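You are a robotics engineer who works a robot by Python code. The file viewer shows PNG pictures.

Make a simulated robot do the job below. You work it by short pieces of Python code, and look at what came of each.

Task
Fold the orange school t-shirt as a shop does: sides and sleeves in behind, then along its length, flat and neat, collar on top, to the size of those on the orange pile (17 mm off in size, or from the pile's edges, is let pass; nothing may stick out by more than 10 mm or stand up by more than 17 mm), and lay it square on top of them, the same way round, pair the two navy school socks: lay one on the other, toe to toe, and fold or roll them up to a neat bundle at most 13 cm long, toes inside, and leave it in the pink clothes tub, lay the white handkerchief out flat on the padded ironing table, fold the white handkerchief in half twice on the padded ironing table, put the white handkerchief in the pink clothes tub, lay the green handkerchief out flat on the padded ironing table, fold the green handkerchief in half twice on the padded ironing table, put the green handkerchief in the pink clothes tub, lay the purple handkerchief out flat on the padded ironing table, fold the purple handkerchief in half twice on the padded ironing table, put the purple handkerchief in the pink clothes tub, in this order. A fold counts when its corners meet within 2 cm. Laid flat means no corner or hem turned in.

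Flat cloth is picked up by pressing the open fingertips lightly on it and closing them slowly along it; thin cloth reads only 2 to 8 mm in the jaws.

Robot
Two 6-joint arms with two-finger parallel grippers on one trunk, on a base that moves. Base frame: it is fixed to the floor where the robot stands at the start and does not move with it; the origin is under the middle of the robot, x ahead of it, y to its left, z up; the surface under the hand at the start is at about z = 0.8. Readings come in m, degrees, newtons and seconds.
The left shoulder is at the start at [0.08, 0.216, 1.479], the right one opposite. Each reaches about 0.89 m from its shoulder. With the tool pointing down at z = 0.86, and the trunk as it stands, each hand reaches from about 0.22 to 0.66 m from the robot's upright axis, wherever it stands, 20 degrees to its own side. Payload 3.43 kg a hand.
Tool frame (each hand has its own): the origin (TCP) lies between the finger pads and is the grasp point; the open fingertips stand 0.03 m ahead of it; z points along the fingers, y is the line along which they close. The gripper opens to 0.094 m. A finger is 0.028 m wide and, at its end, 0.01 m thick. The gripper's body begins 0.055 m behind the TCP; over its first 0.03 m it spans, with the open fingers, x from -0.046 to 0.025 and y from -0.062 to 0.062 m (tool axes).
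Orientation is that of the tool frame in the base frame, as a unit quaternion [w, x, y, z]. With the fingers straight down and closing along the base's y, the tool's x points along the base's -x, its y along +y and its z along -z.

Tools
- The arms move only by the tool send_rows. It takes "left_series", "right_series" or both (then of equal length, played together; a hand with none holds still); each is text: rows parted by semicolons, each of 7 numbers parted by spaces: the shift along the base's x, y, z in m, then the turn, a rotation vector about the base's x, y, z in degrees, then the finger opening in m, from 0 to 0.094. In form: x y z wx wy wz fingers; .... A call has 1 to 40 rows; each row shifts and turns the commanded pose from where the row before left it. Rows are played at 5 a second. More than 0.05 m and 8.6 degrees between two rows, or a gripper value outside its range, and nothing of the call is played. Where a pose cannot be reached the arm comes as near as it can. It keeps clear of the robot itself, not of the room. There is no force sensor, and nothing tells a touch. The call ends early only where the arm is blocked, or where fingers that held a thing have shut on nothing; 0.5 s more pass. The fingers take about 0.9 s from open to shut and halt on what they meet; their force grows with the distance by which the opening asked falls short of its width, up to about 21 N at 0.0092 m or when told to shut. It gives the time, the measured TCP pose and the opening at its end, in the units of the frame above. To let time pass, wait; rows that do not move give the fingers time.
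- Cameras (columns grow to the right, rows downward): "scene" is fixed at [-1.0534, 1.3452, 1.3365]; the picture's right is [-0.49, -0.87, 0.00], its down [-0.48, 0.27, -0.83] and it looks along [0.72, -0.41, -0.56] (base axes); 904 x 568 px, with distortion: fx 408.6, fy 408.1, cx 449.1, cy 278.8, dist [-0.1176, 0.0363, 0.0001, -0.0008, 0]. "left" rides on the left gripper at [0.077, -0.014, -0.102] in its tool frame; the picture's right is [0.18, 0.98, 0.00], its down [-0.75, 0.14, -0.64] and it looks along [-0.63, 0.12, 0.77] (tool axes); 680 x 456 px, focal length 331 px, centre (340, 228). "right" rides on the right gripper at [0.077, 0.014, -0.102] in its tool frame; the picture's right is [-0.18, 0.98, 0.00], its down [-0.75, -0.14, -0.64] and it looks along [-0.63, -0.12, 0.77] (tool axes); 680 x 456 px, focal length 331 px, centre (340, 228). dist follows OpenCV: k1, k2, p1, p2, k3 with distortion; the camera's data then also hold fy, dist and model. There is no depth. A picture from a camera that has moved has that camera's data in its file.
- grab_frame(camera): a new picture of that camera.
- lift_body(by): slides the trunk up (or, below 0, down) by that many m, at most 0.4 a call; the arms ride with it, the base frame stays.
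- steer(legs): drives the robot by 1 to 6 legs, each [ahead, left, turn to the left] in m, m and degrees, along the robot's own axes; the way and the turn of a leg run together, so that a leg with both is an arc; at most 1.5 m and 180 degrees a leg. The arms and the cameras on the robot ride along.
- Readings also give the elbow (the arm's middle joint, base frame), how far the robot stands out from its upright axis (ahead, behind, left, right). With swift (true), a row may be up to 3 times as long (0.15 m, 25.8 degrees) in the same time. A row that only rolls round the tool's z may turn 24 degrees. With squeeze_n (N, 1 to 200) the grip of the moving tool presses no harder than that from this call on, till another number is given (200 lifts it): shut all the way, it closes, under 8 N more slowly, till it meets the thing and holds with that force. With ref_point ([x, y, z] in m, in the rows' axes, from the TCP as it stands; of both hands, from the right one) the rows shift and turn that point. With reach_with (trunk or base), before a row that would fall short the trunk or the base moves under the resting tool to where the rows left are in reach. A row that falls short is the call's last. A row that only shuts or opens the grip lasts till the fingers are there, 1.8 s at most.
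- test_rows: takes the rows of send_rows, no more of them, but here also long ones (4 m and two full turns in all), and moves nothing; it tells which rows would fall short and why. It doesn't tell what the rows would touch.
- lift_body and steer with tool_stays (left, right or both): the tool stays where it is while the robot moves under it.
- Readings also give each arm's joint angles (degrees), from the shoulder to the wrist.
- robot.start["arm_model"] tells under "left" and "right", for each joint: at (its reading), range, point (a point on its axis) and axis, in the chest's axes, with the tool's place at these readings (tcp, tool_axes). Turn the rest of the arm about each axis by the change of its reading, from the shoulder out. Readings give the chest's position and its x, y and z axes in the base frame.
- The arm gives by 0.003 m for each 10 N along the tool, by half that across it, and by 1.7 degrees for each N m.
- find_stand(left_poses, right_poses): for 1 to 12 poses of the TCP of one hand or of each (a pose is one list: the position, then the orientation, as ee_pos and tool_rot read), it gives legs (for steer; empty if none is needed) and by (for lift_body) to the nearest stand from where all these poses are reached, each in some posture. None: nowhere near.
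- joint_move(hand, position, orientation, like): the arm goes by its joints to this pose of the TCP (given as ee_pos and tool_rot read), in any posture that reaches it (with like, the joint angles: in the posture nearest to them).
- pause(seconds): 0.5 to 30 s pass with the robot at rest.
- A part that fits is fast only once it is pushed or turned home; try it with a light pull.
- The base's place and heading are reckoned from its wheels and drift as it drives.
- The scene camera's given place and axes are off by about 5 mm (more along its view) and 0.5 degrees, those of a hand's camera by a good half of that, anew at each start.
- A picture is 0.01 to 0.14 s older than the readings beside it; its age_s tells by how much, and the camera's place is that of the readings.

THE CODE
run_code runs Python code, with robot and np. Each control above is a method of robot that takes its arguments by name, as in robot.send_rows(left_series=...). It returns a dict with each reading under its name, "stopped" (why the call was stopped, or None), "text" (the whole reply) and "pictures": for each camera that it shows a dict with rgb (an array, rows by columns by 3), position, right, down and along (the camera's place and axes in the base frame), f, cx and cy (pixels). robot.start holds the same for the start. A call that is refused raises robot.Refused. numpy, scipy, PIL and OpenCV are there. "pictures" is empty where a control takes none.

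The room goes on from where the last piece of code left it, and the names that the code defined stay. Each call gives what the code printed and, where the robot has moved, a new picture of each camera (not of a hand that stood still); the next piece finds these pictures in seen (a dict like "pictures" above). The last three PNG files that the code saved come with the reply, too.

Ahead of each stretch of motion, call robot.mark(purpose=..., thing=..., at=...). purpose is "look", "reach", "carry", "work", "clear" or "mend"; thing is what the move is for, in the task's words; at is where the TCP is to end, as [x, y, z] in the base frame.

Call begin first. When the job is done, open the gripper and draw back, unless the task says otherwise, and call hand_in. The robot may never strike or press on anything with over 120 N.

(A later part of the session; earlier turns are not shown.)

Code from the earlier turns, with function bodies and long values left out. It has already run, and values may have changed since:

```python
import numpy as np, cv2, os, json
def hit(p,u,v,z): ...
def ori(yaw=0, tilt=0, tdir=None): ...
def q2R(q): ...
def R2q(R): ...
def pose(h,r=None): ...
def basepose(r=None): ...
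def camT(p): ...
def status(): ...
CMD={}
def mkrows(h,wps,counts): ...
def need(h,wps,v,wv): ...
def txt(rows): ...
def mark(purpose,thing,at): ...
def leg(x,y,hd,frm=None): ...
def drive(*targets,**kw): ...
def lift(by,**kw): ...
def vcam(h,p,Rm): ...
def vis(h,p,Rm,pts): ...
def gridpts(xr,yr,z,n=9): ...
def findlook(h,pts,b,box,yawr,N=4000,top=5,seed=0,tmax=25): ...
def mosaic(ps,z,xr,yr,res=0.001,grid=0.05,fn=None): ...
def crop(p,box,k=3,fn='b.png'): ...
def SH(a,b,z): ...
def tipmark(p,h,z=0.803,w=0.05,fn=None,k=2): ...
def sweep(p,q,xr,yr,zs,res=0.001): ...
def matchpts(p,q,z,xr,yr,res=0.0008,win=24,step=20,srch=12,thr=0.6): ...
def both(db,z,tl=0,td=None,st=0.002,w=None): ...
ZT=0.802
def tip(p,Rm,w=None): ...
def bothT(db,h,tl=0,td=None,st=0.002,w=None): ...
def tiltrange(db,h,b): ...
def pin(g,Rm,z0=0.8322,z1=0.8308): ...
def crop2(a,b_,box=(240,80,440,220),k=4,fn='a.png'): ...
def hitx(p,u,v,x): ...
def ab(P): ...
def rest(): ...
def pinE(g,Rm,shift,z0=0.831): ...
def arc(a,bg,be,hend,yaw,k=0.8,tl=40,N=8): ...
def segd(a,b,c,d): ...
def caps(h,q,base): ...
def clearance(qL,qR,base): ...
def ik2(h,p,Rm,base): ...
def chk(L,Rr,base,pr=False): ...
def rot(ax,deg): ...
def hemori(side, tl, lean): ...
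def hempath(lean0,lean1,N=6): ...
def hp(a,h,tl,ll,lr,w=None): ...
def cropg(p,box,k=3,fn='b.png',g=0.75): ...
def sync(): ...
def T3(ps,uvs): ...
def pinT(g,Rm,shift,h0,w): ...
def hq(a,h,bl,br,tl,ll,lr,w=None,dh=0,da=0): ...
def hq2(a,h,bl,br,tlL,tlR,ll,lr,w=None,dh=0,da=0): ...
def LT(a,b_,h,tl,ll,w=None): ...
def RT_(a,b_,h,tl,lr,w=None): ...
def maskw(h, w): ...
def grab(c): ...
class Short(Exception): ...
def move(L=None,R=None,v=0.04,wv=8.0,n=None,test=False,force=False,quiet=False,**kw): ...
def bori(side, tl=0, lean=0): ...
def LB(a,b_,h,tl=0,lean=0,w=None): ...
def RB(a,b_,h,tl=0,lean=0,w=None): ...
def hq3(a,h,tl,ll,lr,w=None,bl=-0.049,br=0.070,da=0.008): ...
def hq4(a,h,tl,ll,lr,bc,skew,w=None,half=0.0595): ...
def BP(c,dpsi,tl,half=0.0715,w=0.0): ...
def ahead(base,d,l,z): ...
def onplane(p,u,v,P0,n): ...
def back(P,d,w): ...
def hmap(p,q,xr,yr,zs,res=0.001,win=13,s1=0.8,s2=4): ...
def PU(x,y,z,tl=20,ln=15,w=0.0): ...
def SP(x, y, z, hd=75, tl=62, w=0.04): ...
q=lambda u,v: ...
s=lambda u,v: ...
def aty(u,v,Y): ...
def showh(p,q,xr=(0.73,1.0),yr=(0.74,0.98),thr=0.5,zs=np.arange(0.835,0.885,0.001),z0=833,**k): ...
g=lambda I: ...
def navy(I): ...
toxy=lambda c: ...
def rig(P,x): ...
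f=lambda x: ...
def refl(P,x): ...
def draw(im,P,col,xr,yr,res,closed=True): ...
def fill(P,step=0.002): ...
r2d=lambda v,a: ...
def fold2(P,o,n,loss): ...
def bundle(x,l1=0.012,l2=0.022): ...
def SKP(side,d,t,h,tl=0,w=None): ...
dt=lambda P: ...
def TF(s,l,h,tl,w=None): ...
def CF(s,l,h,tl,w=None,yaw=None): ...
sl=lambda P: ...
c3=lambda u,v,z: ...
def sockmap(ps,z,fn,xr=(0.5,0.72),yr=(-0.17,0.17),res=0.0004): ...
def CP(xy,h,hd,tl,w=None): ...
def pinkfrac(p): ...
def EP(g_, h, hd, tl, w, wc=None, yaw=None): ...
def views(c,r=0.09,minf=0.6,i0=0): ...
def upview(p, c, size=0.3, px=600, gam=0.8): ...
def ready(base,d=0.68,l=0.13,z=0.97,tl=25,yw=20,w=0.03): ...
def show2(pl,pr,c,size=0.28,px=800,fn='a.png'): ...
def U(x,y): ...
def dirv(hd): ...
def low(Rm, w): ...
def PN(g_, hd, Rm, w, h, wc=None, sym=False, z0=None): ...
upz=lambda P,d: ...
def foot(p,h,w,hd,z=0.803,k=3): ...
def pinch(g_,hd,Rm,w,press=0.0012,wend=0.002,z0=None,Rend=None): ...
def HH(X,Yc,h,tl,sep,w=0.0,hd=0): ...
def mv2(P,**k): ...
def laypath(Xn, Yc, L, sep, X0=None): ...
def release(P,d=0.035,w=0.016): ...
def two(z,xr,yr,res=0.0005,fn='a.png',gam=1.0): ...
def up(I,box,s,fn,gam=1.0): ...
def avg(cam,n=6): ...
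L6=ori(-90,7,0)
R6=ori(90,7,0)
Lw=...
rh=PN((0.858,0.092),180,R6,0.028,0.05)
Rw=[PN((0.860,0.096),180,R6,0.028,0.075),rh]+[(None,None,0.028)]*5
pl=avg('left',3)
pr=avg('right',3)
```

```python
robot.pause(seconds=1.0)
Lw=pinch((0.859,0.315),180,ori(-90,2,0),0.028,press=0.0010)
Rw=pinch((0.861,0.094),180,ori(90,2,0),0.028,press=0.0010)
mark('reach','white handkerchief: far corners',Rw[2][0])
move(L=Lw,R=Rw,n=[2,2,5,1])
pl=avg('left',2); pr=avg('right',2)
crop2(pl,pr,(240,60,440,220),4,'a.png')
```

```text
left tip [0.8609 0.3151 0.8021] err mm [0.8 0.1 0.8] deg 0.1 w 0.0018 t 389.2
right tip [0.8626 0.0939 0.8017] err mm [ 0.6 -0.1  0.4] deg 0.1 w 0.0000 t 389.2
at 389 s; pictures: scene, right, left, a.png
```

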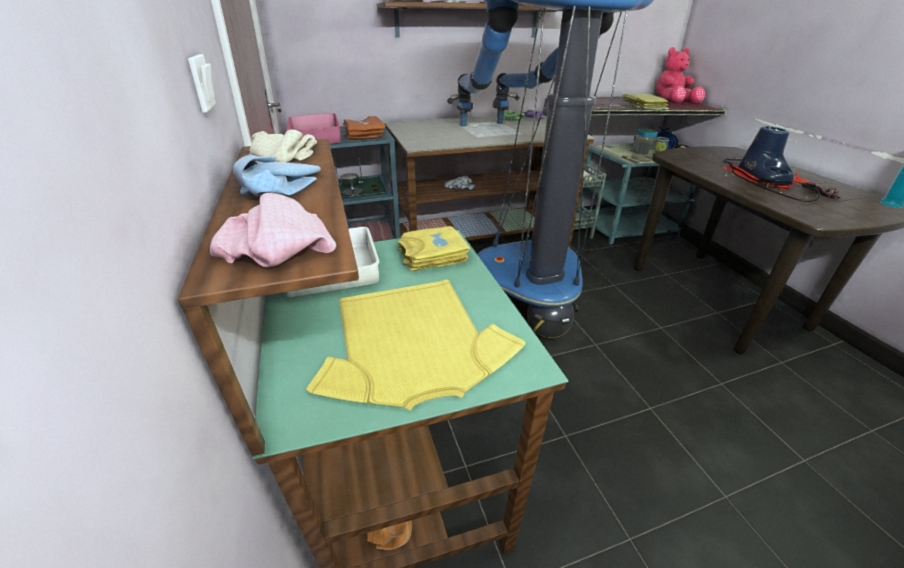

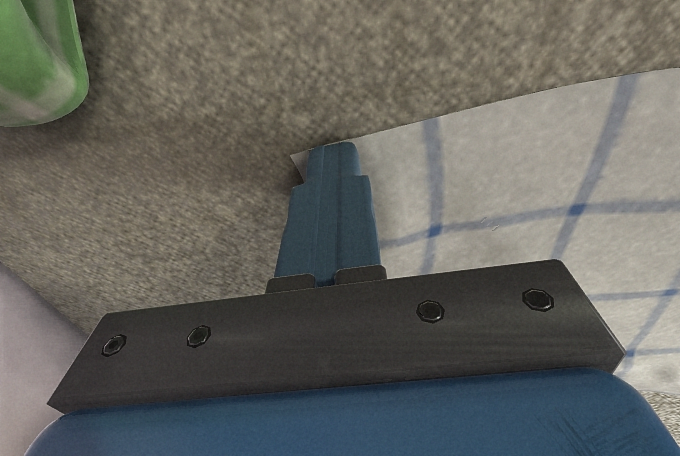

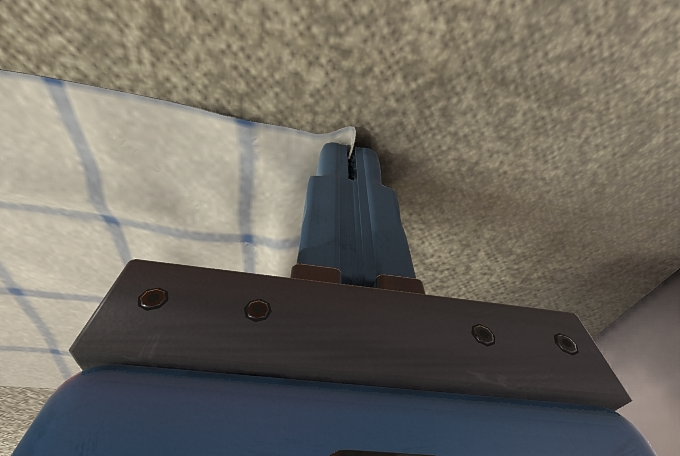

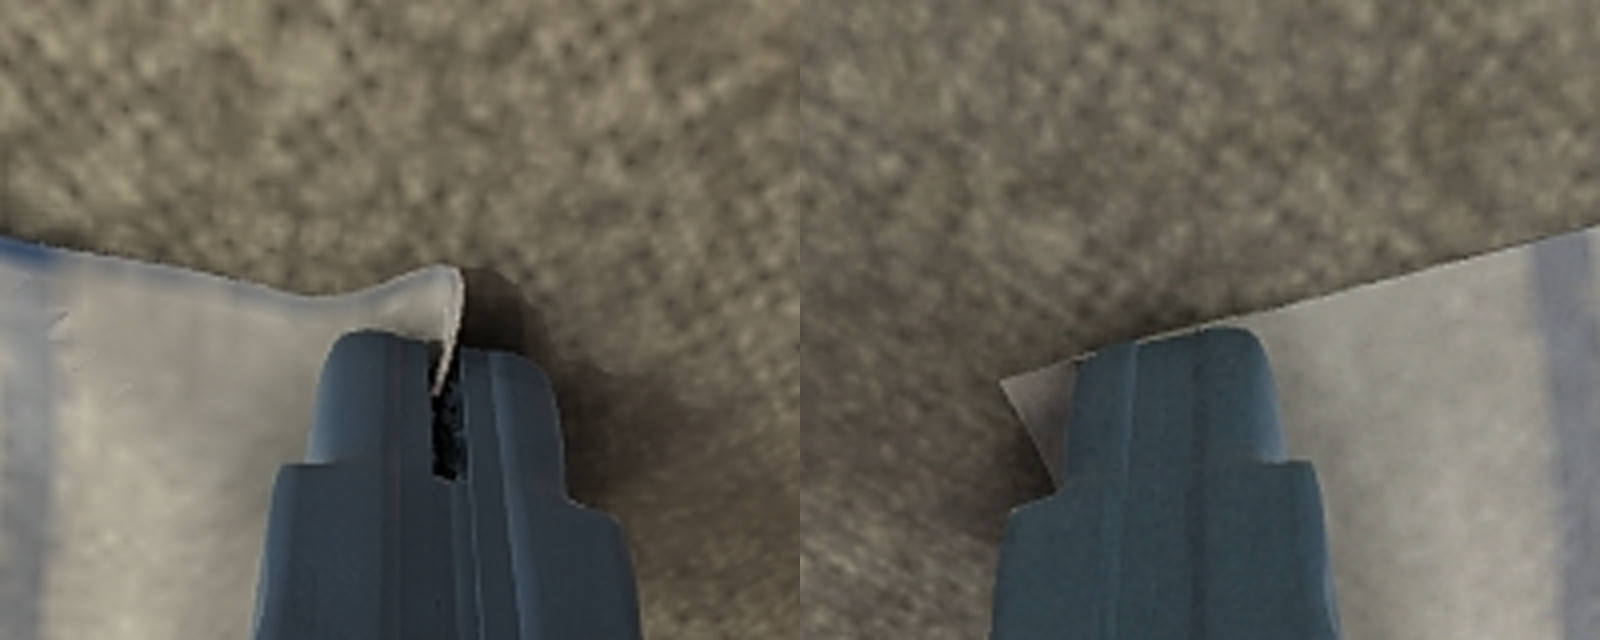

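```python
Rm=ori(90,-2,0)
Rw=[tip((0.863,0.094,ZT+0.008),ori(90,1,0),0.004),PN((0.861,0.094),180,Rm,0.026,0.007)]+pinch((0.861,0.094),180,Rm,0.026,press=0.0014)[1:]
print(chk([CMD['left']]*3,Rw[1:4],(0.2005,0.1754,-0.5,1.3438),True))
mark('mend','white handkerchief: far right corner',Rw[3][0])
move(R=Rw,n=[1,3,2,6,1])
pr=avg('right',2)
crop2(pl,pr,(240,60,440,220),4,'a.png')
```

```text
[ -7.  40.   0.  48.  -0. -85. -82.] [-13.  58.   0.  12.   0. -72. -78.] (0, 2, 128)
[ -7.  40.   0.  48.  -0. -85. -82.] [-13.  58.   0.  12.   0. -71. -78.] (0, 5, 128)
[ -7.  40.   0.  48.  -0. -85. -82.] [-13.  52.   0.  23.   0. -78. -77.] (0, 0, 127)
[(0, 2, 128), (0, 5, 128), (0, 0, 127)]
13 rows [1, 3, 2, 6, 1] right hand would fall short: row 6 (row 6: the arm is stretched; short by 0.005 m and 0.0 degrees; another posture of the arm reaches the last pose; with reach_with the robot looks for a place from which the rows are in reach)
Traceback (most recent call last):
  File "code205", line 6, in <module>
    move(R=Rw,n=[1,3,2,6,1])
    ~~~~^^^^^^^^^^^^^^^^^^^^
  File "code69", line 15, in move
    if not ok and not force: raise Short()
                             ^^^^^^^^^^^^^
Short
at 389 s; pictures: scene
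```

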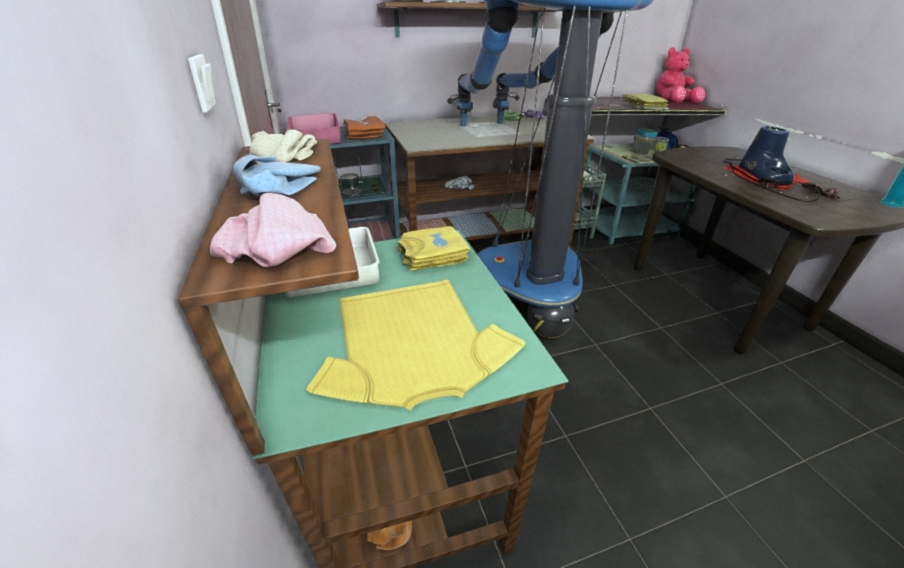

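```python
move(R=[tip((0.863,0.094,ZT+0.012),ori(90,1,0),0.004),PN((0.861,0.094),180,Rm,0.026,0.033)],n=[1,2])
keepL=CMD['left']
lift(-0.025,tool_stays='left'); sync(); CMD['left']=(CMD['left'][0],CMD['left'][1],0.0)
move(R=pinch((0.861,0.094),180,Rm,0.026,press=0.0014)[1:],n=[2,6,1])
pr=avg('right',2); pl=avg('left',2)
crop2(pl,pr,(240,60,440,220),4,'a.png')
```

```text
right tip [0.8742 0.0936 0.8354] err mm [ 0.2 -0.4 -0.3] deg 0.1 w 0.0258 t 390.1
left [0.8593 0.3152 0.8321] z-axis [ 0.033 -0.001 -0.999] yaw -90.1 w 0.0018 q [-7.1, 38.8, 0.0, 53.9, -0.3, -90.8, -82.6]
right [0.8759 0.0932 0.8403] z-axis [-0.033  0.001 -0.999] yaw 90.1 w 0.0258 q [-12.9, 52.0, 0.0, 30.3, 0.4, -84.2, -77.5]
base [ 0.201   0.1752 -0.5     1.3182] t 391.1 stopped None
right tip [0.862  0.0947 0.8014] err mm [0.1 0.6 0.5] deg 0.2 w 0.0000 t 393.0
at 393 s; pictures: scene, right, a.png
```

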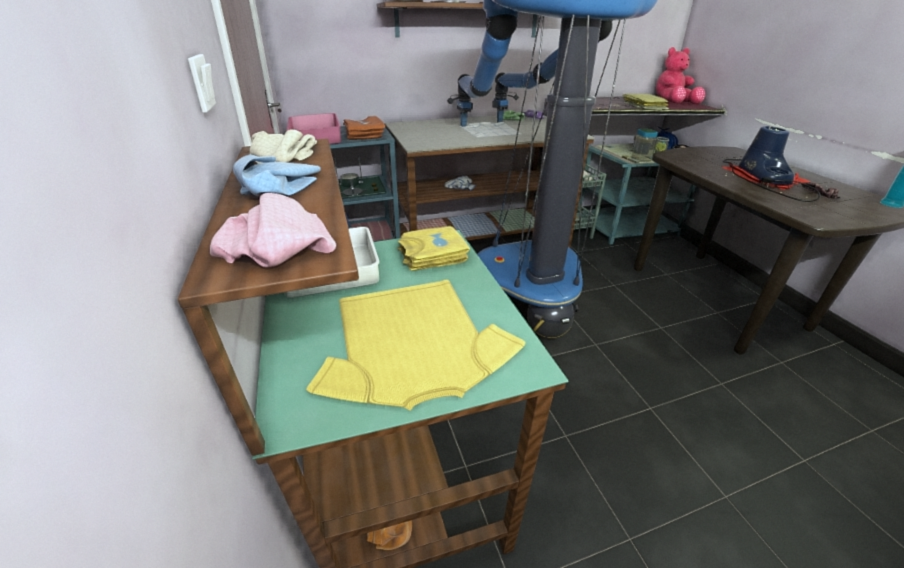

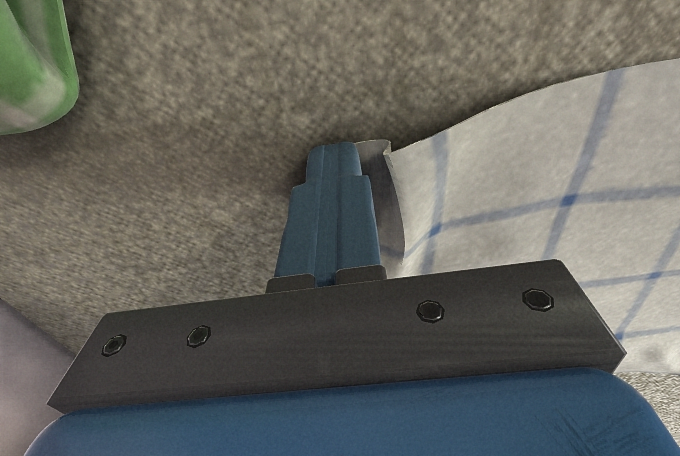

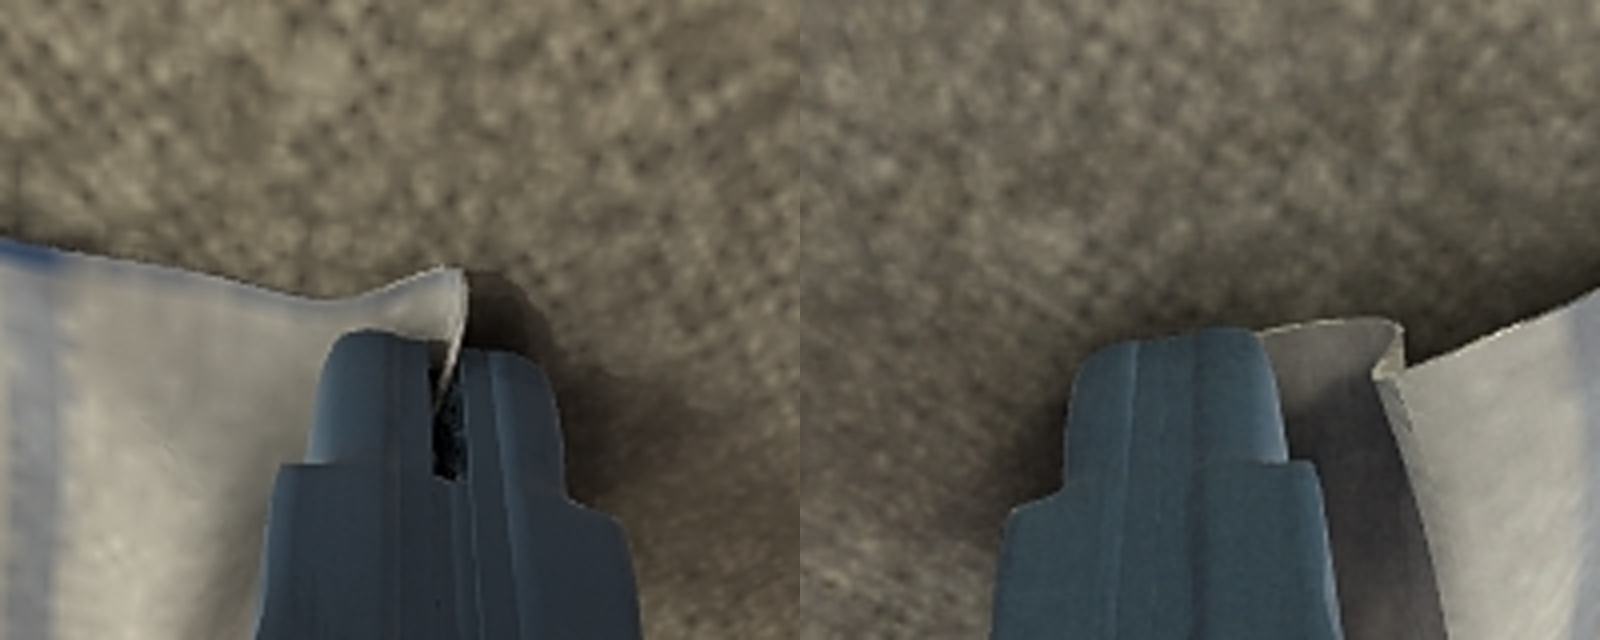

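```python
move(R=[tip((0.863,0.094,ZT+0.010),ori(90,-1,0),0.004),PN((0.852,0.094),180,ori(90,0,0),0.026,0.03)],n=[1,2])
pr=avg('right',3)
cropg(pr,(240,40,520,260),4,'a.png',0.8)
mosaic([pr],0.804,(0.76,0.92),(0.04,0.20),0.0002,0.01,'b.png')
```

```text
right tip [0.8646 0.0944 0.8318] err mm [-0.3  0.5 -0.2] deg 0.3 w 0.0259 t 394.0
at 394 s; pictures: scene, right, a.png, b.png
```

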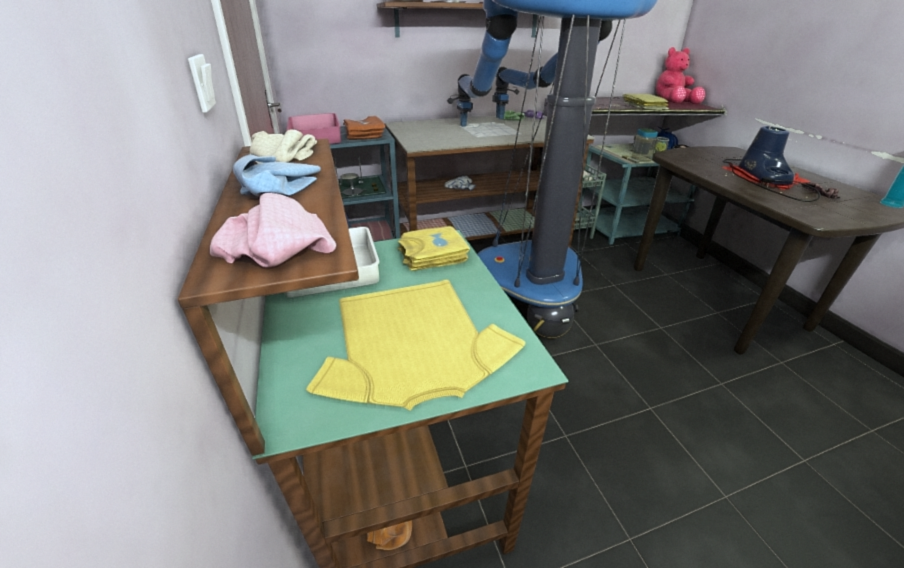

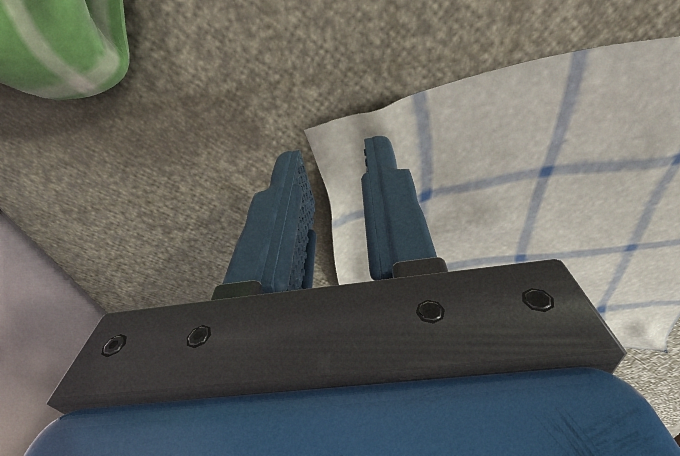

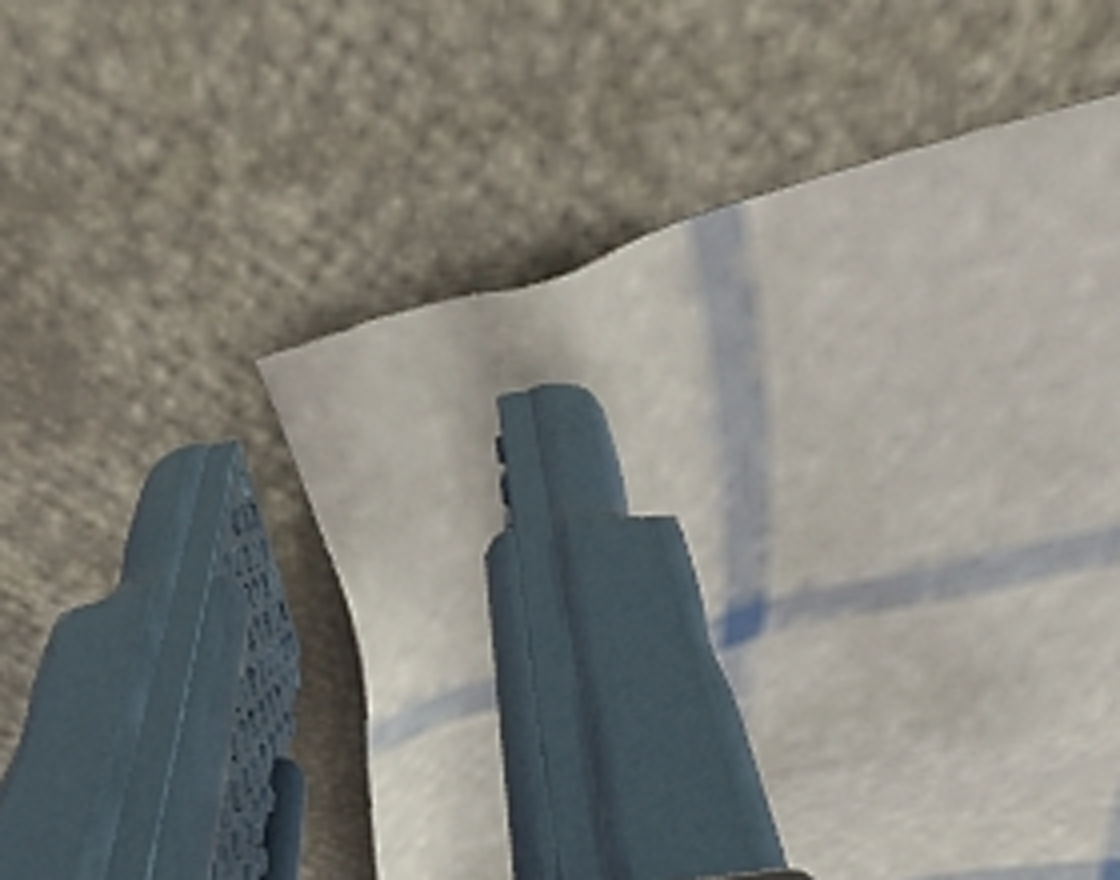

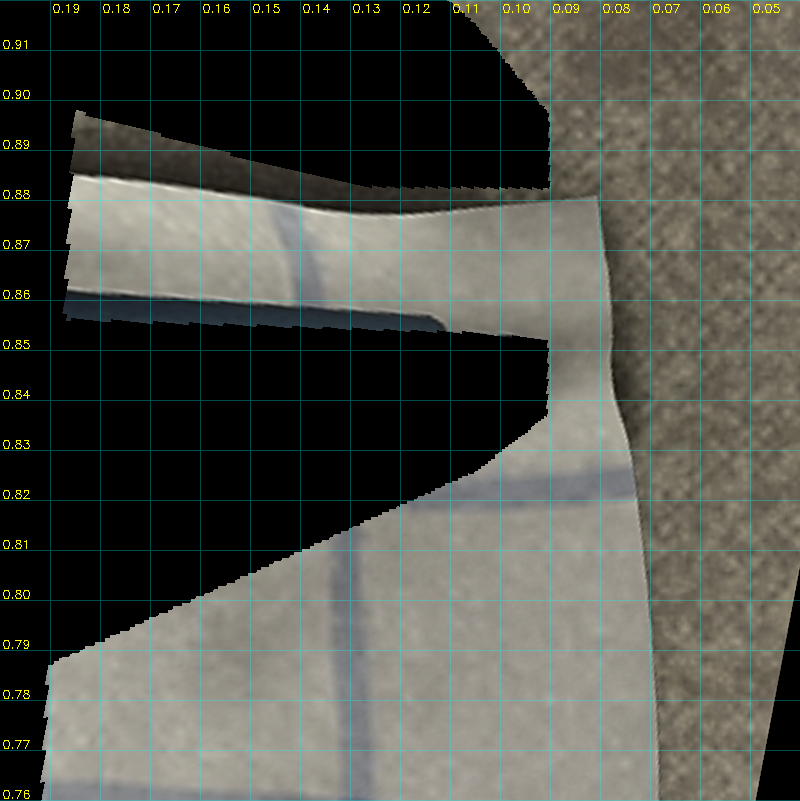

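```python
Rm=ori(90,0.3,0)
move(R=pinch((0.860,0.106),180,Rm,0.027,press=0.0020),n=[2,2,6,1])
pr=avg('right',2)
crop2(pl,pr,(240,60,440,220),4,'a.png')
```

```text
right tip [0.8615 0.107  0.8015] err mm [0.5 1.  1.5] deg 0.2 w 0.0016 t 396.2
at 396 s; pictures: scene, right, a.png
```

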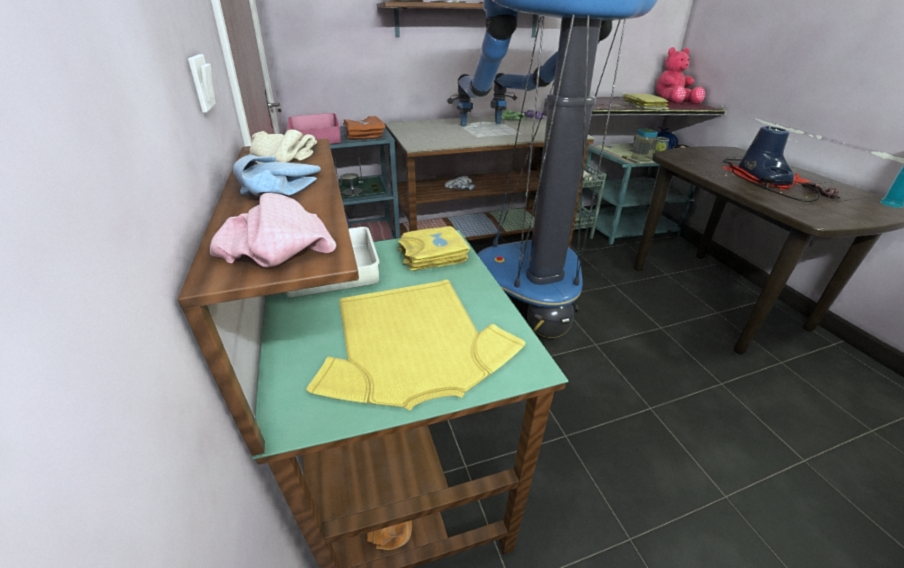

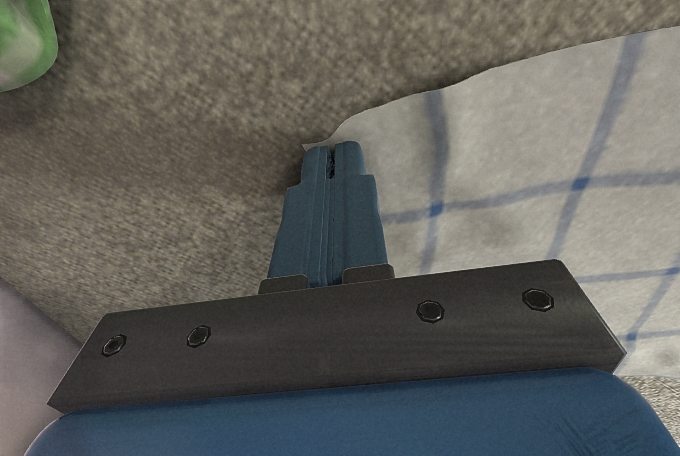

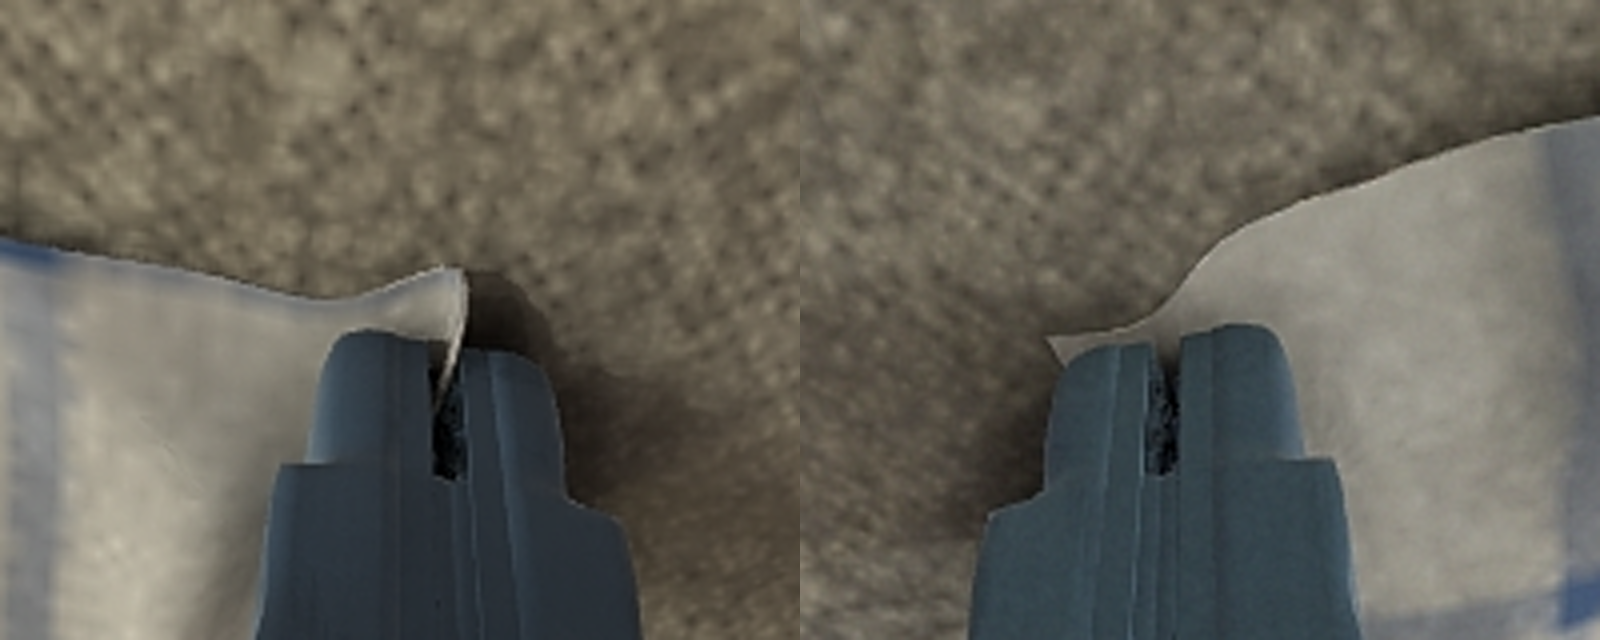

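```python
P=[HH(0.853,0.211,0.03,4,0.209),HH(0.82,0.211,0.07,12,0.211),HH(0.765,0.211,0.09,22,0.212),HH(0.705,0.211,0.08,32,0.213),HH(0.662,0.211,0.052,40,0.213),HH(0.644,0.211,0.032,43,0.213)]
mark('work','white handkerchief: first fold',P[-1][1][0])
mv2(P,v=0.028)
pl=avg('left',3); pr=avg('right',3)
crop2(pl,pr,(200,20,480,240),3,'a.png')
two(0.804,(0.56,0.82),(0.04,0.38),0.00045,'two.png',1.0)
```

```text
left tip [0.6434 0.3176 0.8324] err mm [-0.5  0.2 -1.5] deg 0.2 w 0.0018 t 399.5
right tip [0.6436 0.1058 0.8339] err mm [-0.3  1.3 -0. ] deg 0.3 w 0.0016 t 399.5
at 400 s; pictures: scene, right, left, a.png, two.png
```

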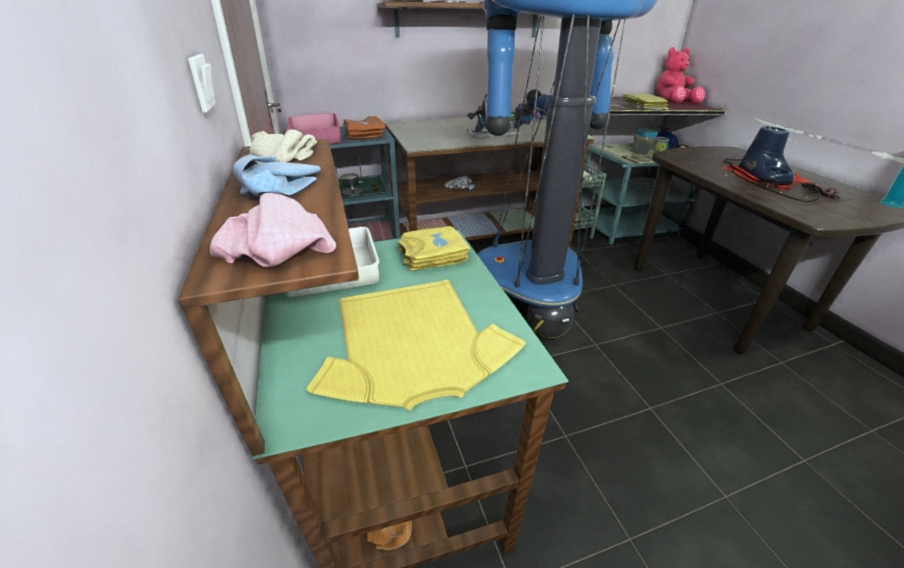

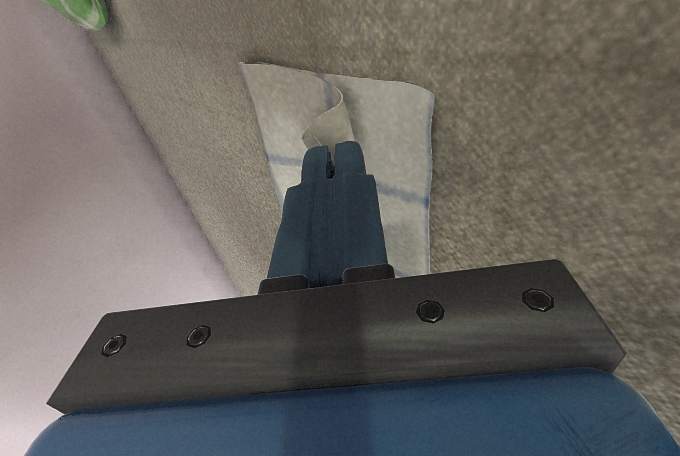

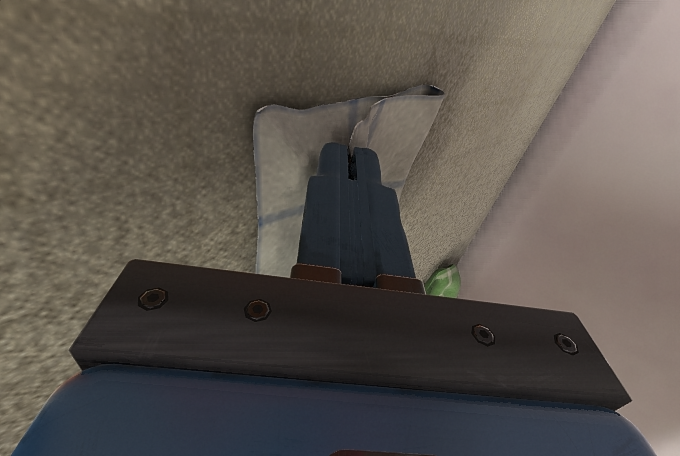

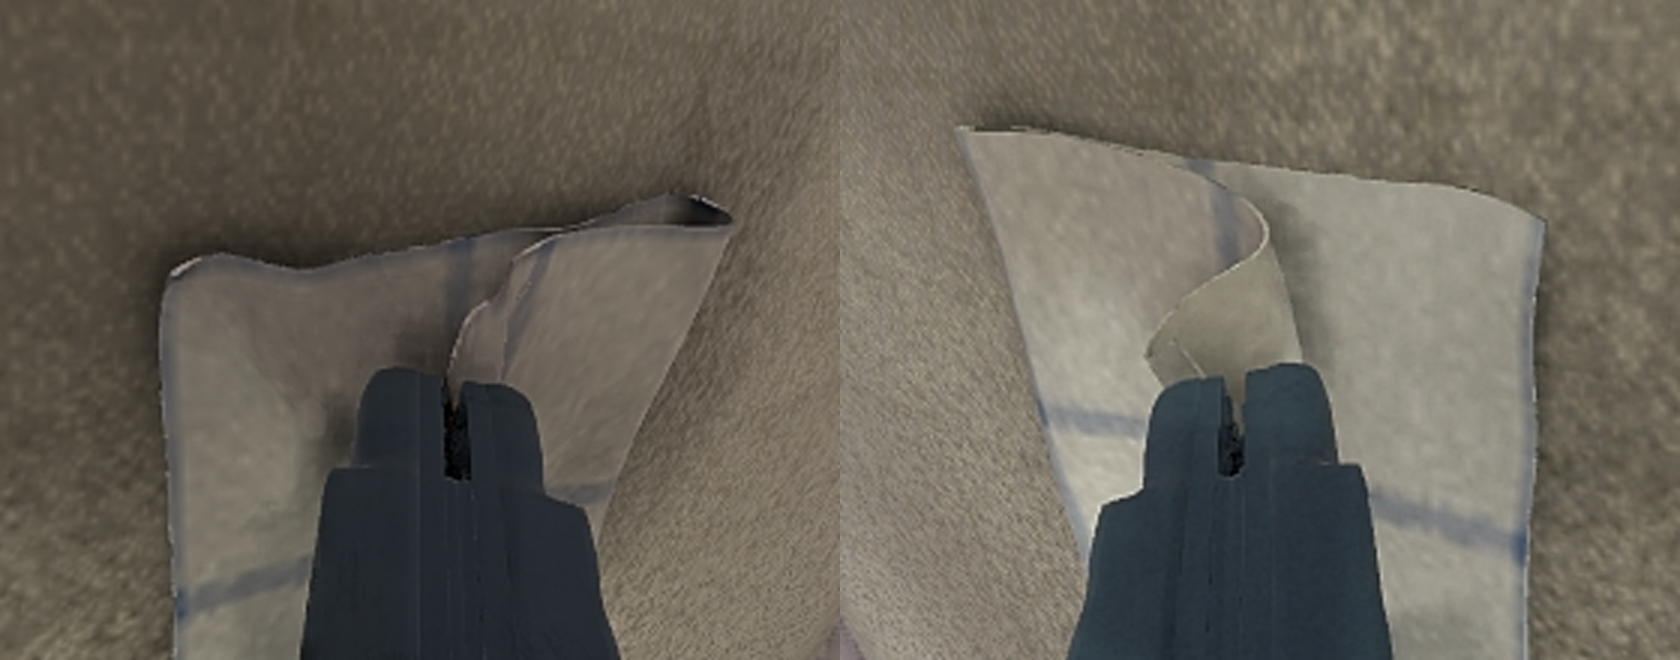

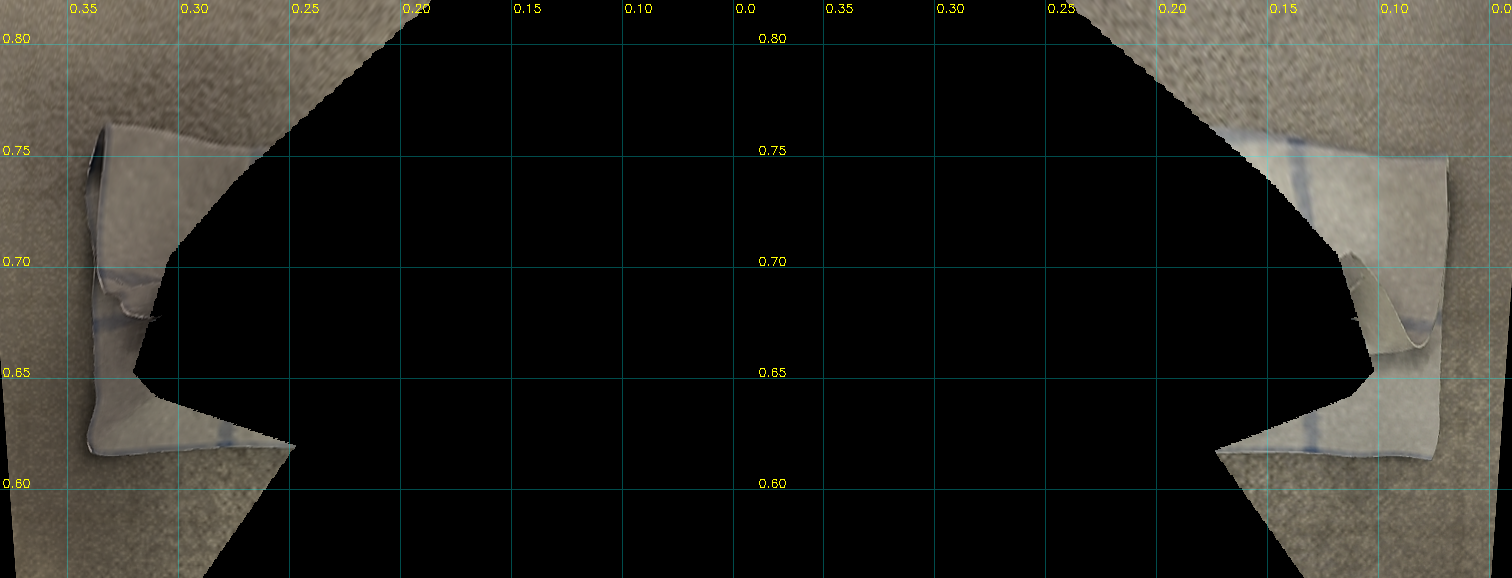

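```python
Pf=HH(0.635,0.2115,0.016,46,0.216)
mark('work','white handkerchief: first fold',Pf[1][0])
mv2([Pf],n=[2])
mark('clear','white handkerchief',HH(0.62,0.21,0.11,25,0.25)[1][0])
mv2(release(Pf)+[HH(0.62,0.21,0.11,25,0.25,0.03)],n=[2,3,3])
pl=avg('left',3); pr=avg('right',3)
crop2(pl,pr,(200,20,480,240),3,'a.png')
two(0.805,(0.56,0.82),(0.04,0.38),0.00045,'two.png',1.0)
```

```text
left tip [0.6342 0.3196 0.8162] err mm [-0.8  0.2 -1.7] deg 0.2 w 0.0018 t 400.4
right tip [0.6351 0.1049 0.8181] err mm [0.1 1.4 0.2] deg 0.3 w 0.0016 t 400.4
left tip [0.6196 0.3349 0.9106] err mm [-0.5  0.  -1.5] deg 0.3 w 0.0302 t 402.6
right tip [0.6192 0.0855 0.913 ] err mm [-0.7  0.5  1. ] deg 0.2 w 0.0298 t 402.6
at 403 s; pictures: scene, right, left, a.png, two.png
```

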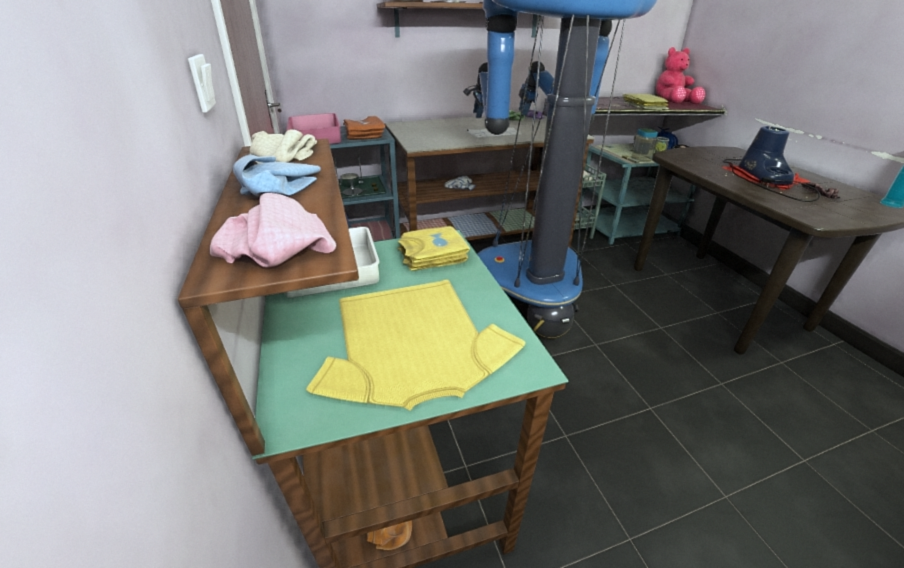

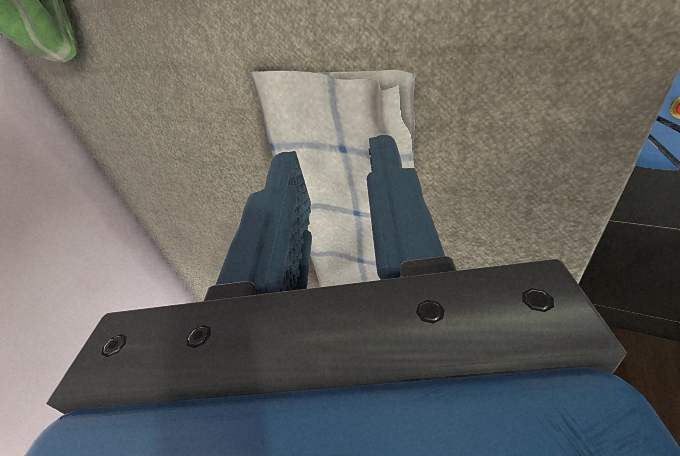

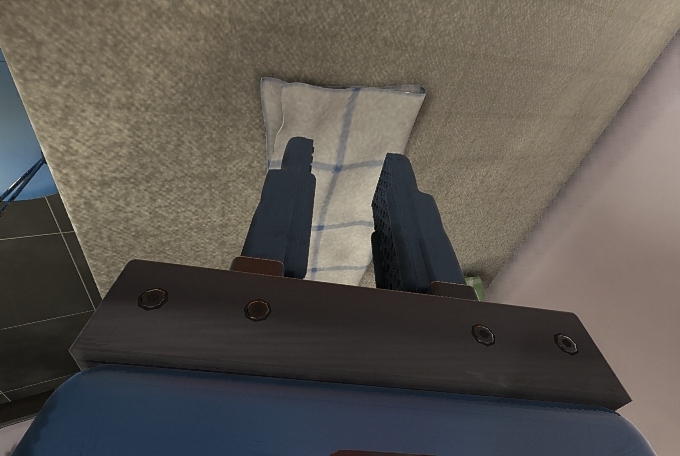

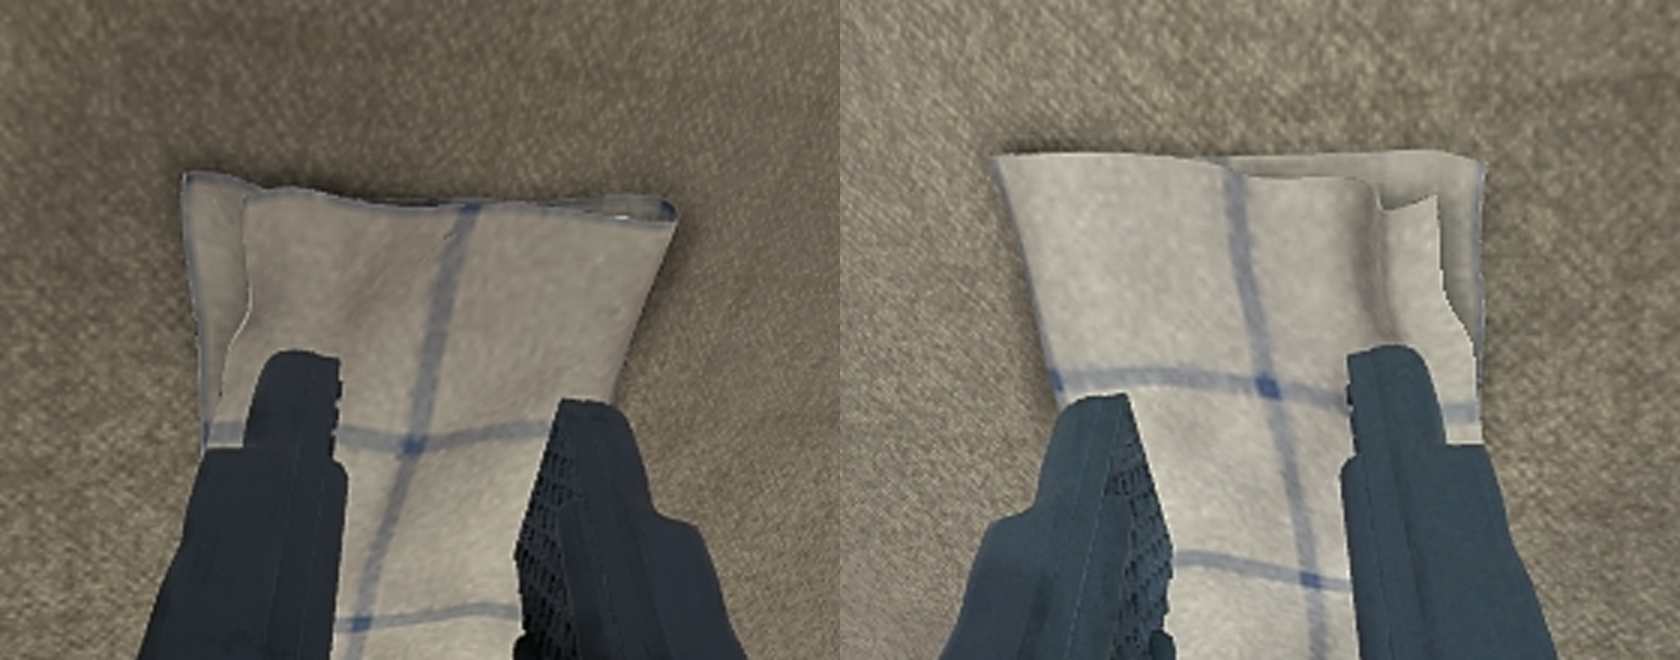

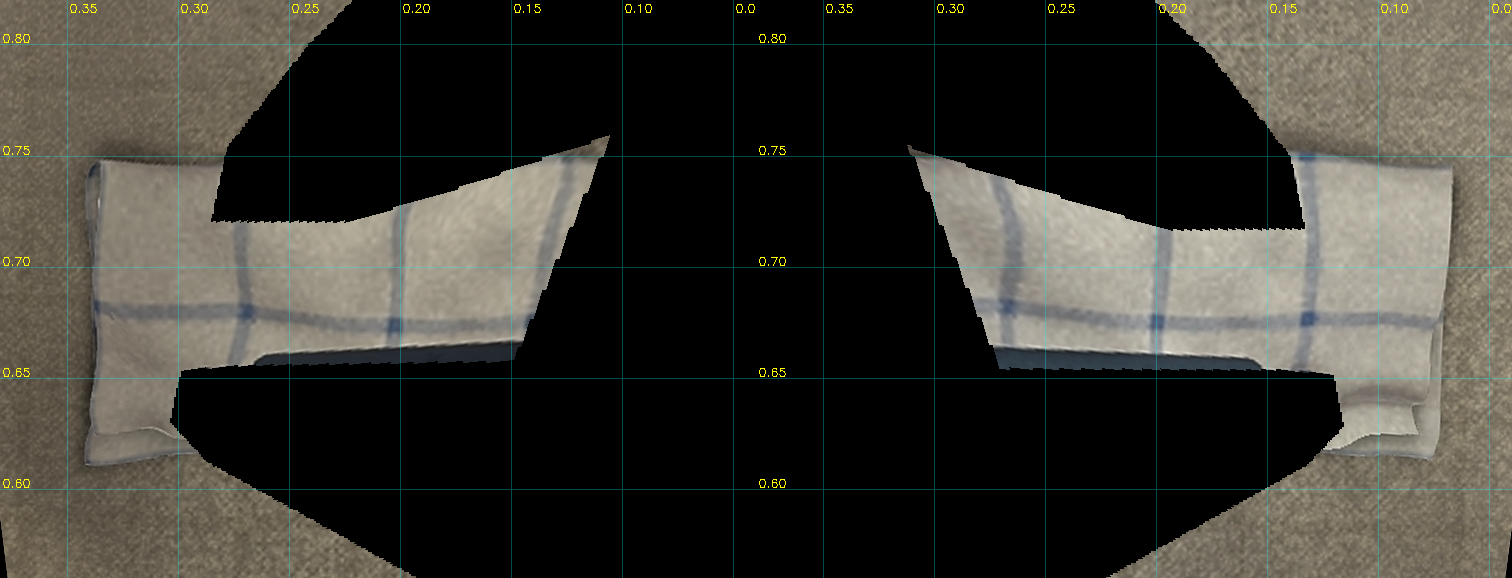

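```python
def fold2path(X,Yg,Ye,hand_yaw=0):
    # tips go from Yg to Ye, trailing
    s=np.sign(Yg-Ye); td=90*s; D=Yg-Ye
    pts=[(0.035,0.03,4),(0.18,0.07,12),(0.42,0.09,22),(0.69,0.08,32),(0.88,0.052,40),(0.96,0.034,43)]
    return [tip((X,Yg-D*f,ZT+h),ori(hand_yaw,tl,td),0.0) for f,h,tl in pts]
for cz in (1.318,1.36,1.40,1.44):
    B=(0.201,0.175,-0.5,cz)
    P=[HH(0.665,0.208,0.002,3,0.23),HH(0.63,0.208,0.002,3,0.235),HH(0.63,0.208,0.03,8,0.235)]
    F=[PN((0.675,0.315),-90,ori(0,0),0.03,0.06),PN((0.675,0.315),-90,ori(0,0),0.03,0.0)]+fold2path(0.675,0.315,0.095)
    Lp=tip((0.66,0.50,ZT+0.10),ori(0,15),0.03)
    print(cz,chk([p[0] for p in P],[p[1] for p in P],B),chk([Lp]*len(F),F,B))
```

```text
1.318 [(0, 0, 136), (0, 0, 141), (0, 0, 141)] [(0, 0, 33), (0, 0, 52), (0, 0, 70), (0, 0, 100), (0, 0, 169), (0, 0, 248), (0, 0, 307), (0, 0, 327)]
1.36 [(0, 0, 136), (0, 0, 141), (0, 0, 141)] [(0, 0, 33), (0, 0, 52), (0, 0, 70), (0, 0, 100), (0, 0, 169), (0, 0, 248), (0, 0, 307), (0, 0, 327)]
1.4 [(0, 0, 136), (0, 0, 141), (0, 0, 141)] [(0, 0, 33), (0, 0, 52), (0, 0, 70), (0, 0, 100), (0, 0, 169), (0, 0, 248), (0, 0, 307), (0, 0, 327)]
1.44 [(0, 0, 136), (0, 0, 141), (0, 0, 141)] [(0, 0, 33), (0, 0, 52), (0, 0, 70), (0, 0, 100), (0, 0, 169), (0, 0, 248), (0, 0, 307), (0, 0, 327)]
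at 403 s; pictures: none, as the robot has not moved
```

```python
def pair(X,h,tl,yl,yr,w): return tip((X,yl,ZT+h),ori(-90,tl,0),w),tip((X,yr,ZT+h),ori(90,tl,0),w)
P=[pair(0.648,0.024,4,0.324,0.092,0.0),pair(0.632,0.0008,2,0.325,0.090,0.0),pair(0.632,0.0008,2,0.325,0.090,0.0),pair(0.632,0.018,3,0.325,0.090,0.0),pair(0.65,0.075,8,0.345,0.095,0.03)]
mark('work','white handkerchief: smooth the corners',P[1][1][0])
mv2(P,n=[4,3,2,1,2])
pl=avg('left',3); pr=avg('right',3)
crop2(pl,pr,(200,20,480,240),3,'a.png')
two(0.805,(0.56,0.82),(0.04,0.38),0.00045,'two.png',1.0)
```

```text
12 rows [4, 3, 2, 1, 2] left hand would fall short: row 12 (row 12: joint 5 at its end (1 is at the shoulder); short by 0.012 m and 0.0 degrees; the last pose is in reach with the trunk moved by 0.05 m; with reach_with the robot looks for a place from which the rows are in reach)
right hand would fall short: row 12 (row 12: joint 5 at its end (1 is at the shoulder); short by 0.011 m and 1.0 degrees; the last pose is in reach with the trunk moved by 0.05 m; with reach_with the robot looks for a place from which the rows are in reach)
Traceback (most recent call last):
  File "code212", line 5, in <module>
    mv2(P,n=[4,3,2,1,2])
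    ~~~^^^^^^^^^^^^^^^^^
  File "code186", line 4, in mv2
    def mv2(P,**k): return move(L=[p[0] for p in P],R=[p[1] for p in P],**k)
                           ~~~~^^^^^^^^^^^^^^^^^^^^^^^^^^^^^^^^^^^^^^^^^^^^^
  File "code69", line 15, in move
    if not ok and not force: raise Short()
                             ^^^^^^^^^^^^^
Short
at 403 s; pictures: scene
```

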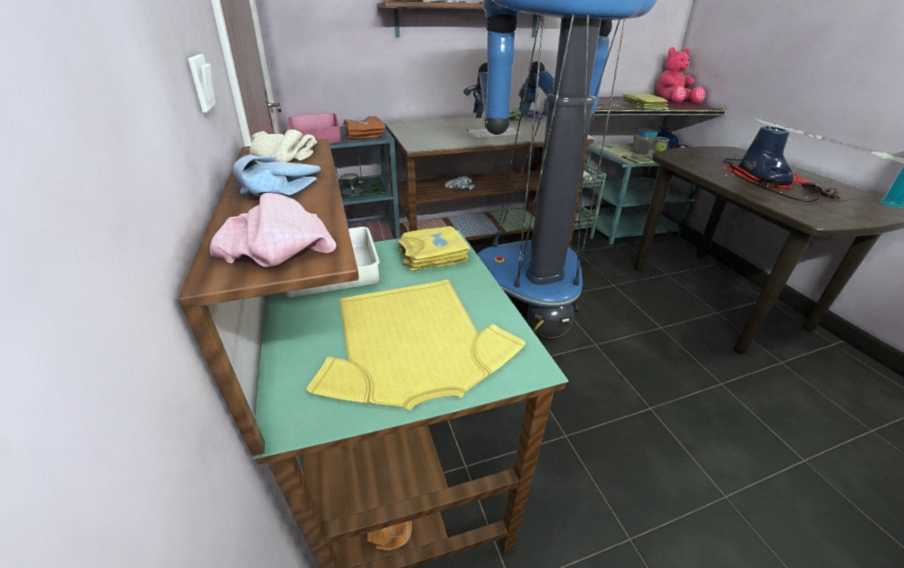

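```python
mv2(P[:3]+[pair(0.634,0.02,4,0.325,0.090,0.004)],n=[4,3,2,1])
lift(0.075); sync()
pl=avg('left',3); pr=avg('right',3)
crop2(pl,pr,(200,20,480,240),3,'a.png')
two(0.805,(0.56,0.82),(0.04,0.38),0.00045,'two.png',1.0)
```

```text
left tip [0.6333 0.325  0.8209] err mm [-0.7  0.1 -1.1] deg 0.2 w 0.0040 t 405.2
right tip [0.6335 0.0904 0.8219] err mm [-0.3  0.3 -0.1] deg 0.4 w 0.0040 t 405.2
left [0.6312 0.3255 0.9253] z-axis [ 0.069 -0.004 -0.998] yaw -90.0 w 0.004 q [-10.5, -0.1, 0.0, 114.7, -0.6, -110.7, -79.5]
right [0.632  0.0901 0.9266] z-axis [ 0.062  0.001 -0.998] yaw 90.0 w 0.004 q [-21.5, 3.6, 0.0, 110.8, -1.4, -110.9, -69.4]
base [ 0.2008  0.1754 -0.5     1.3937] t 406.7 stopped None
at 407 s; pictures: scene, right, left, a.png, two.png
```

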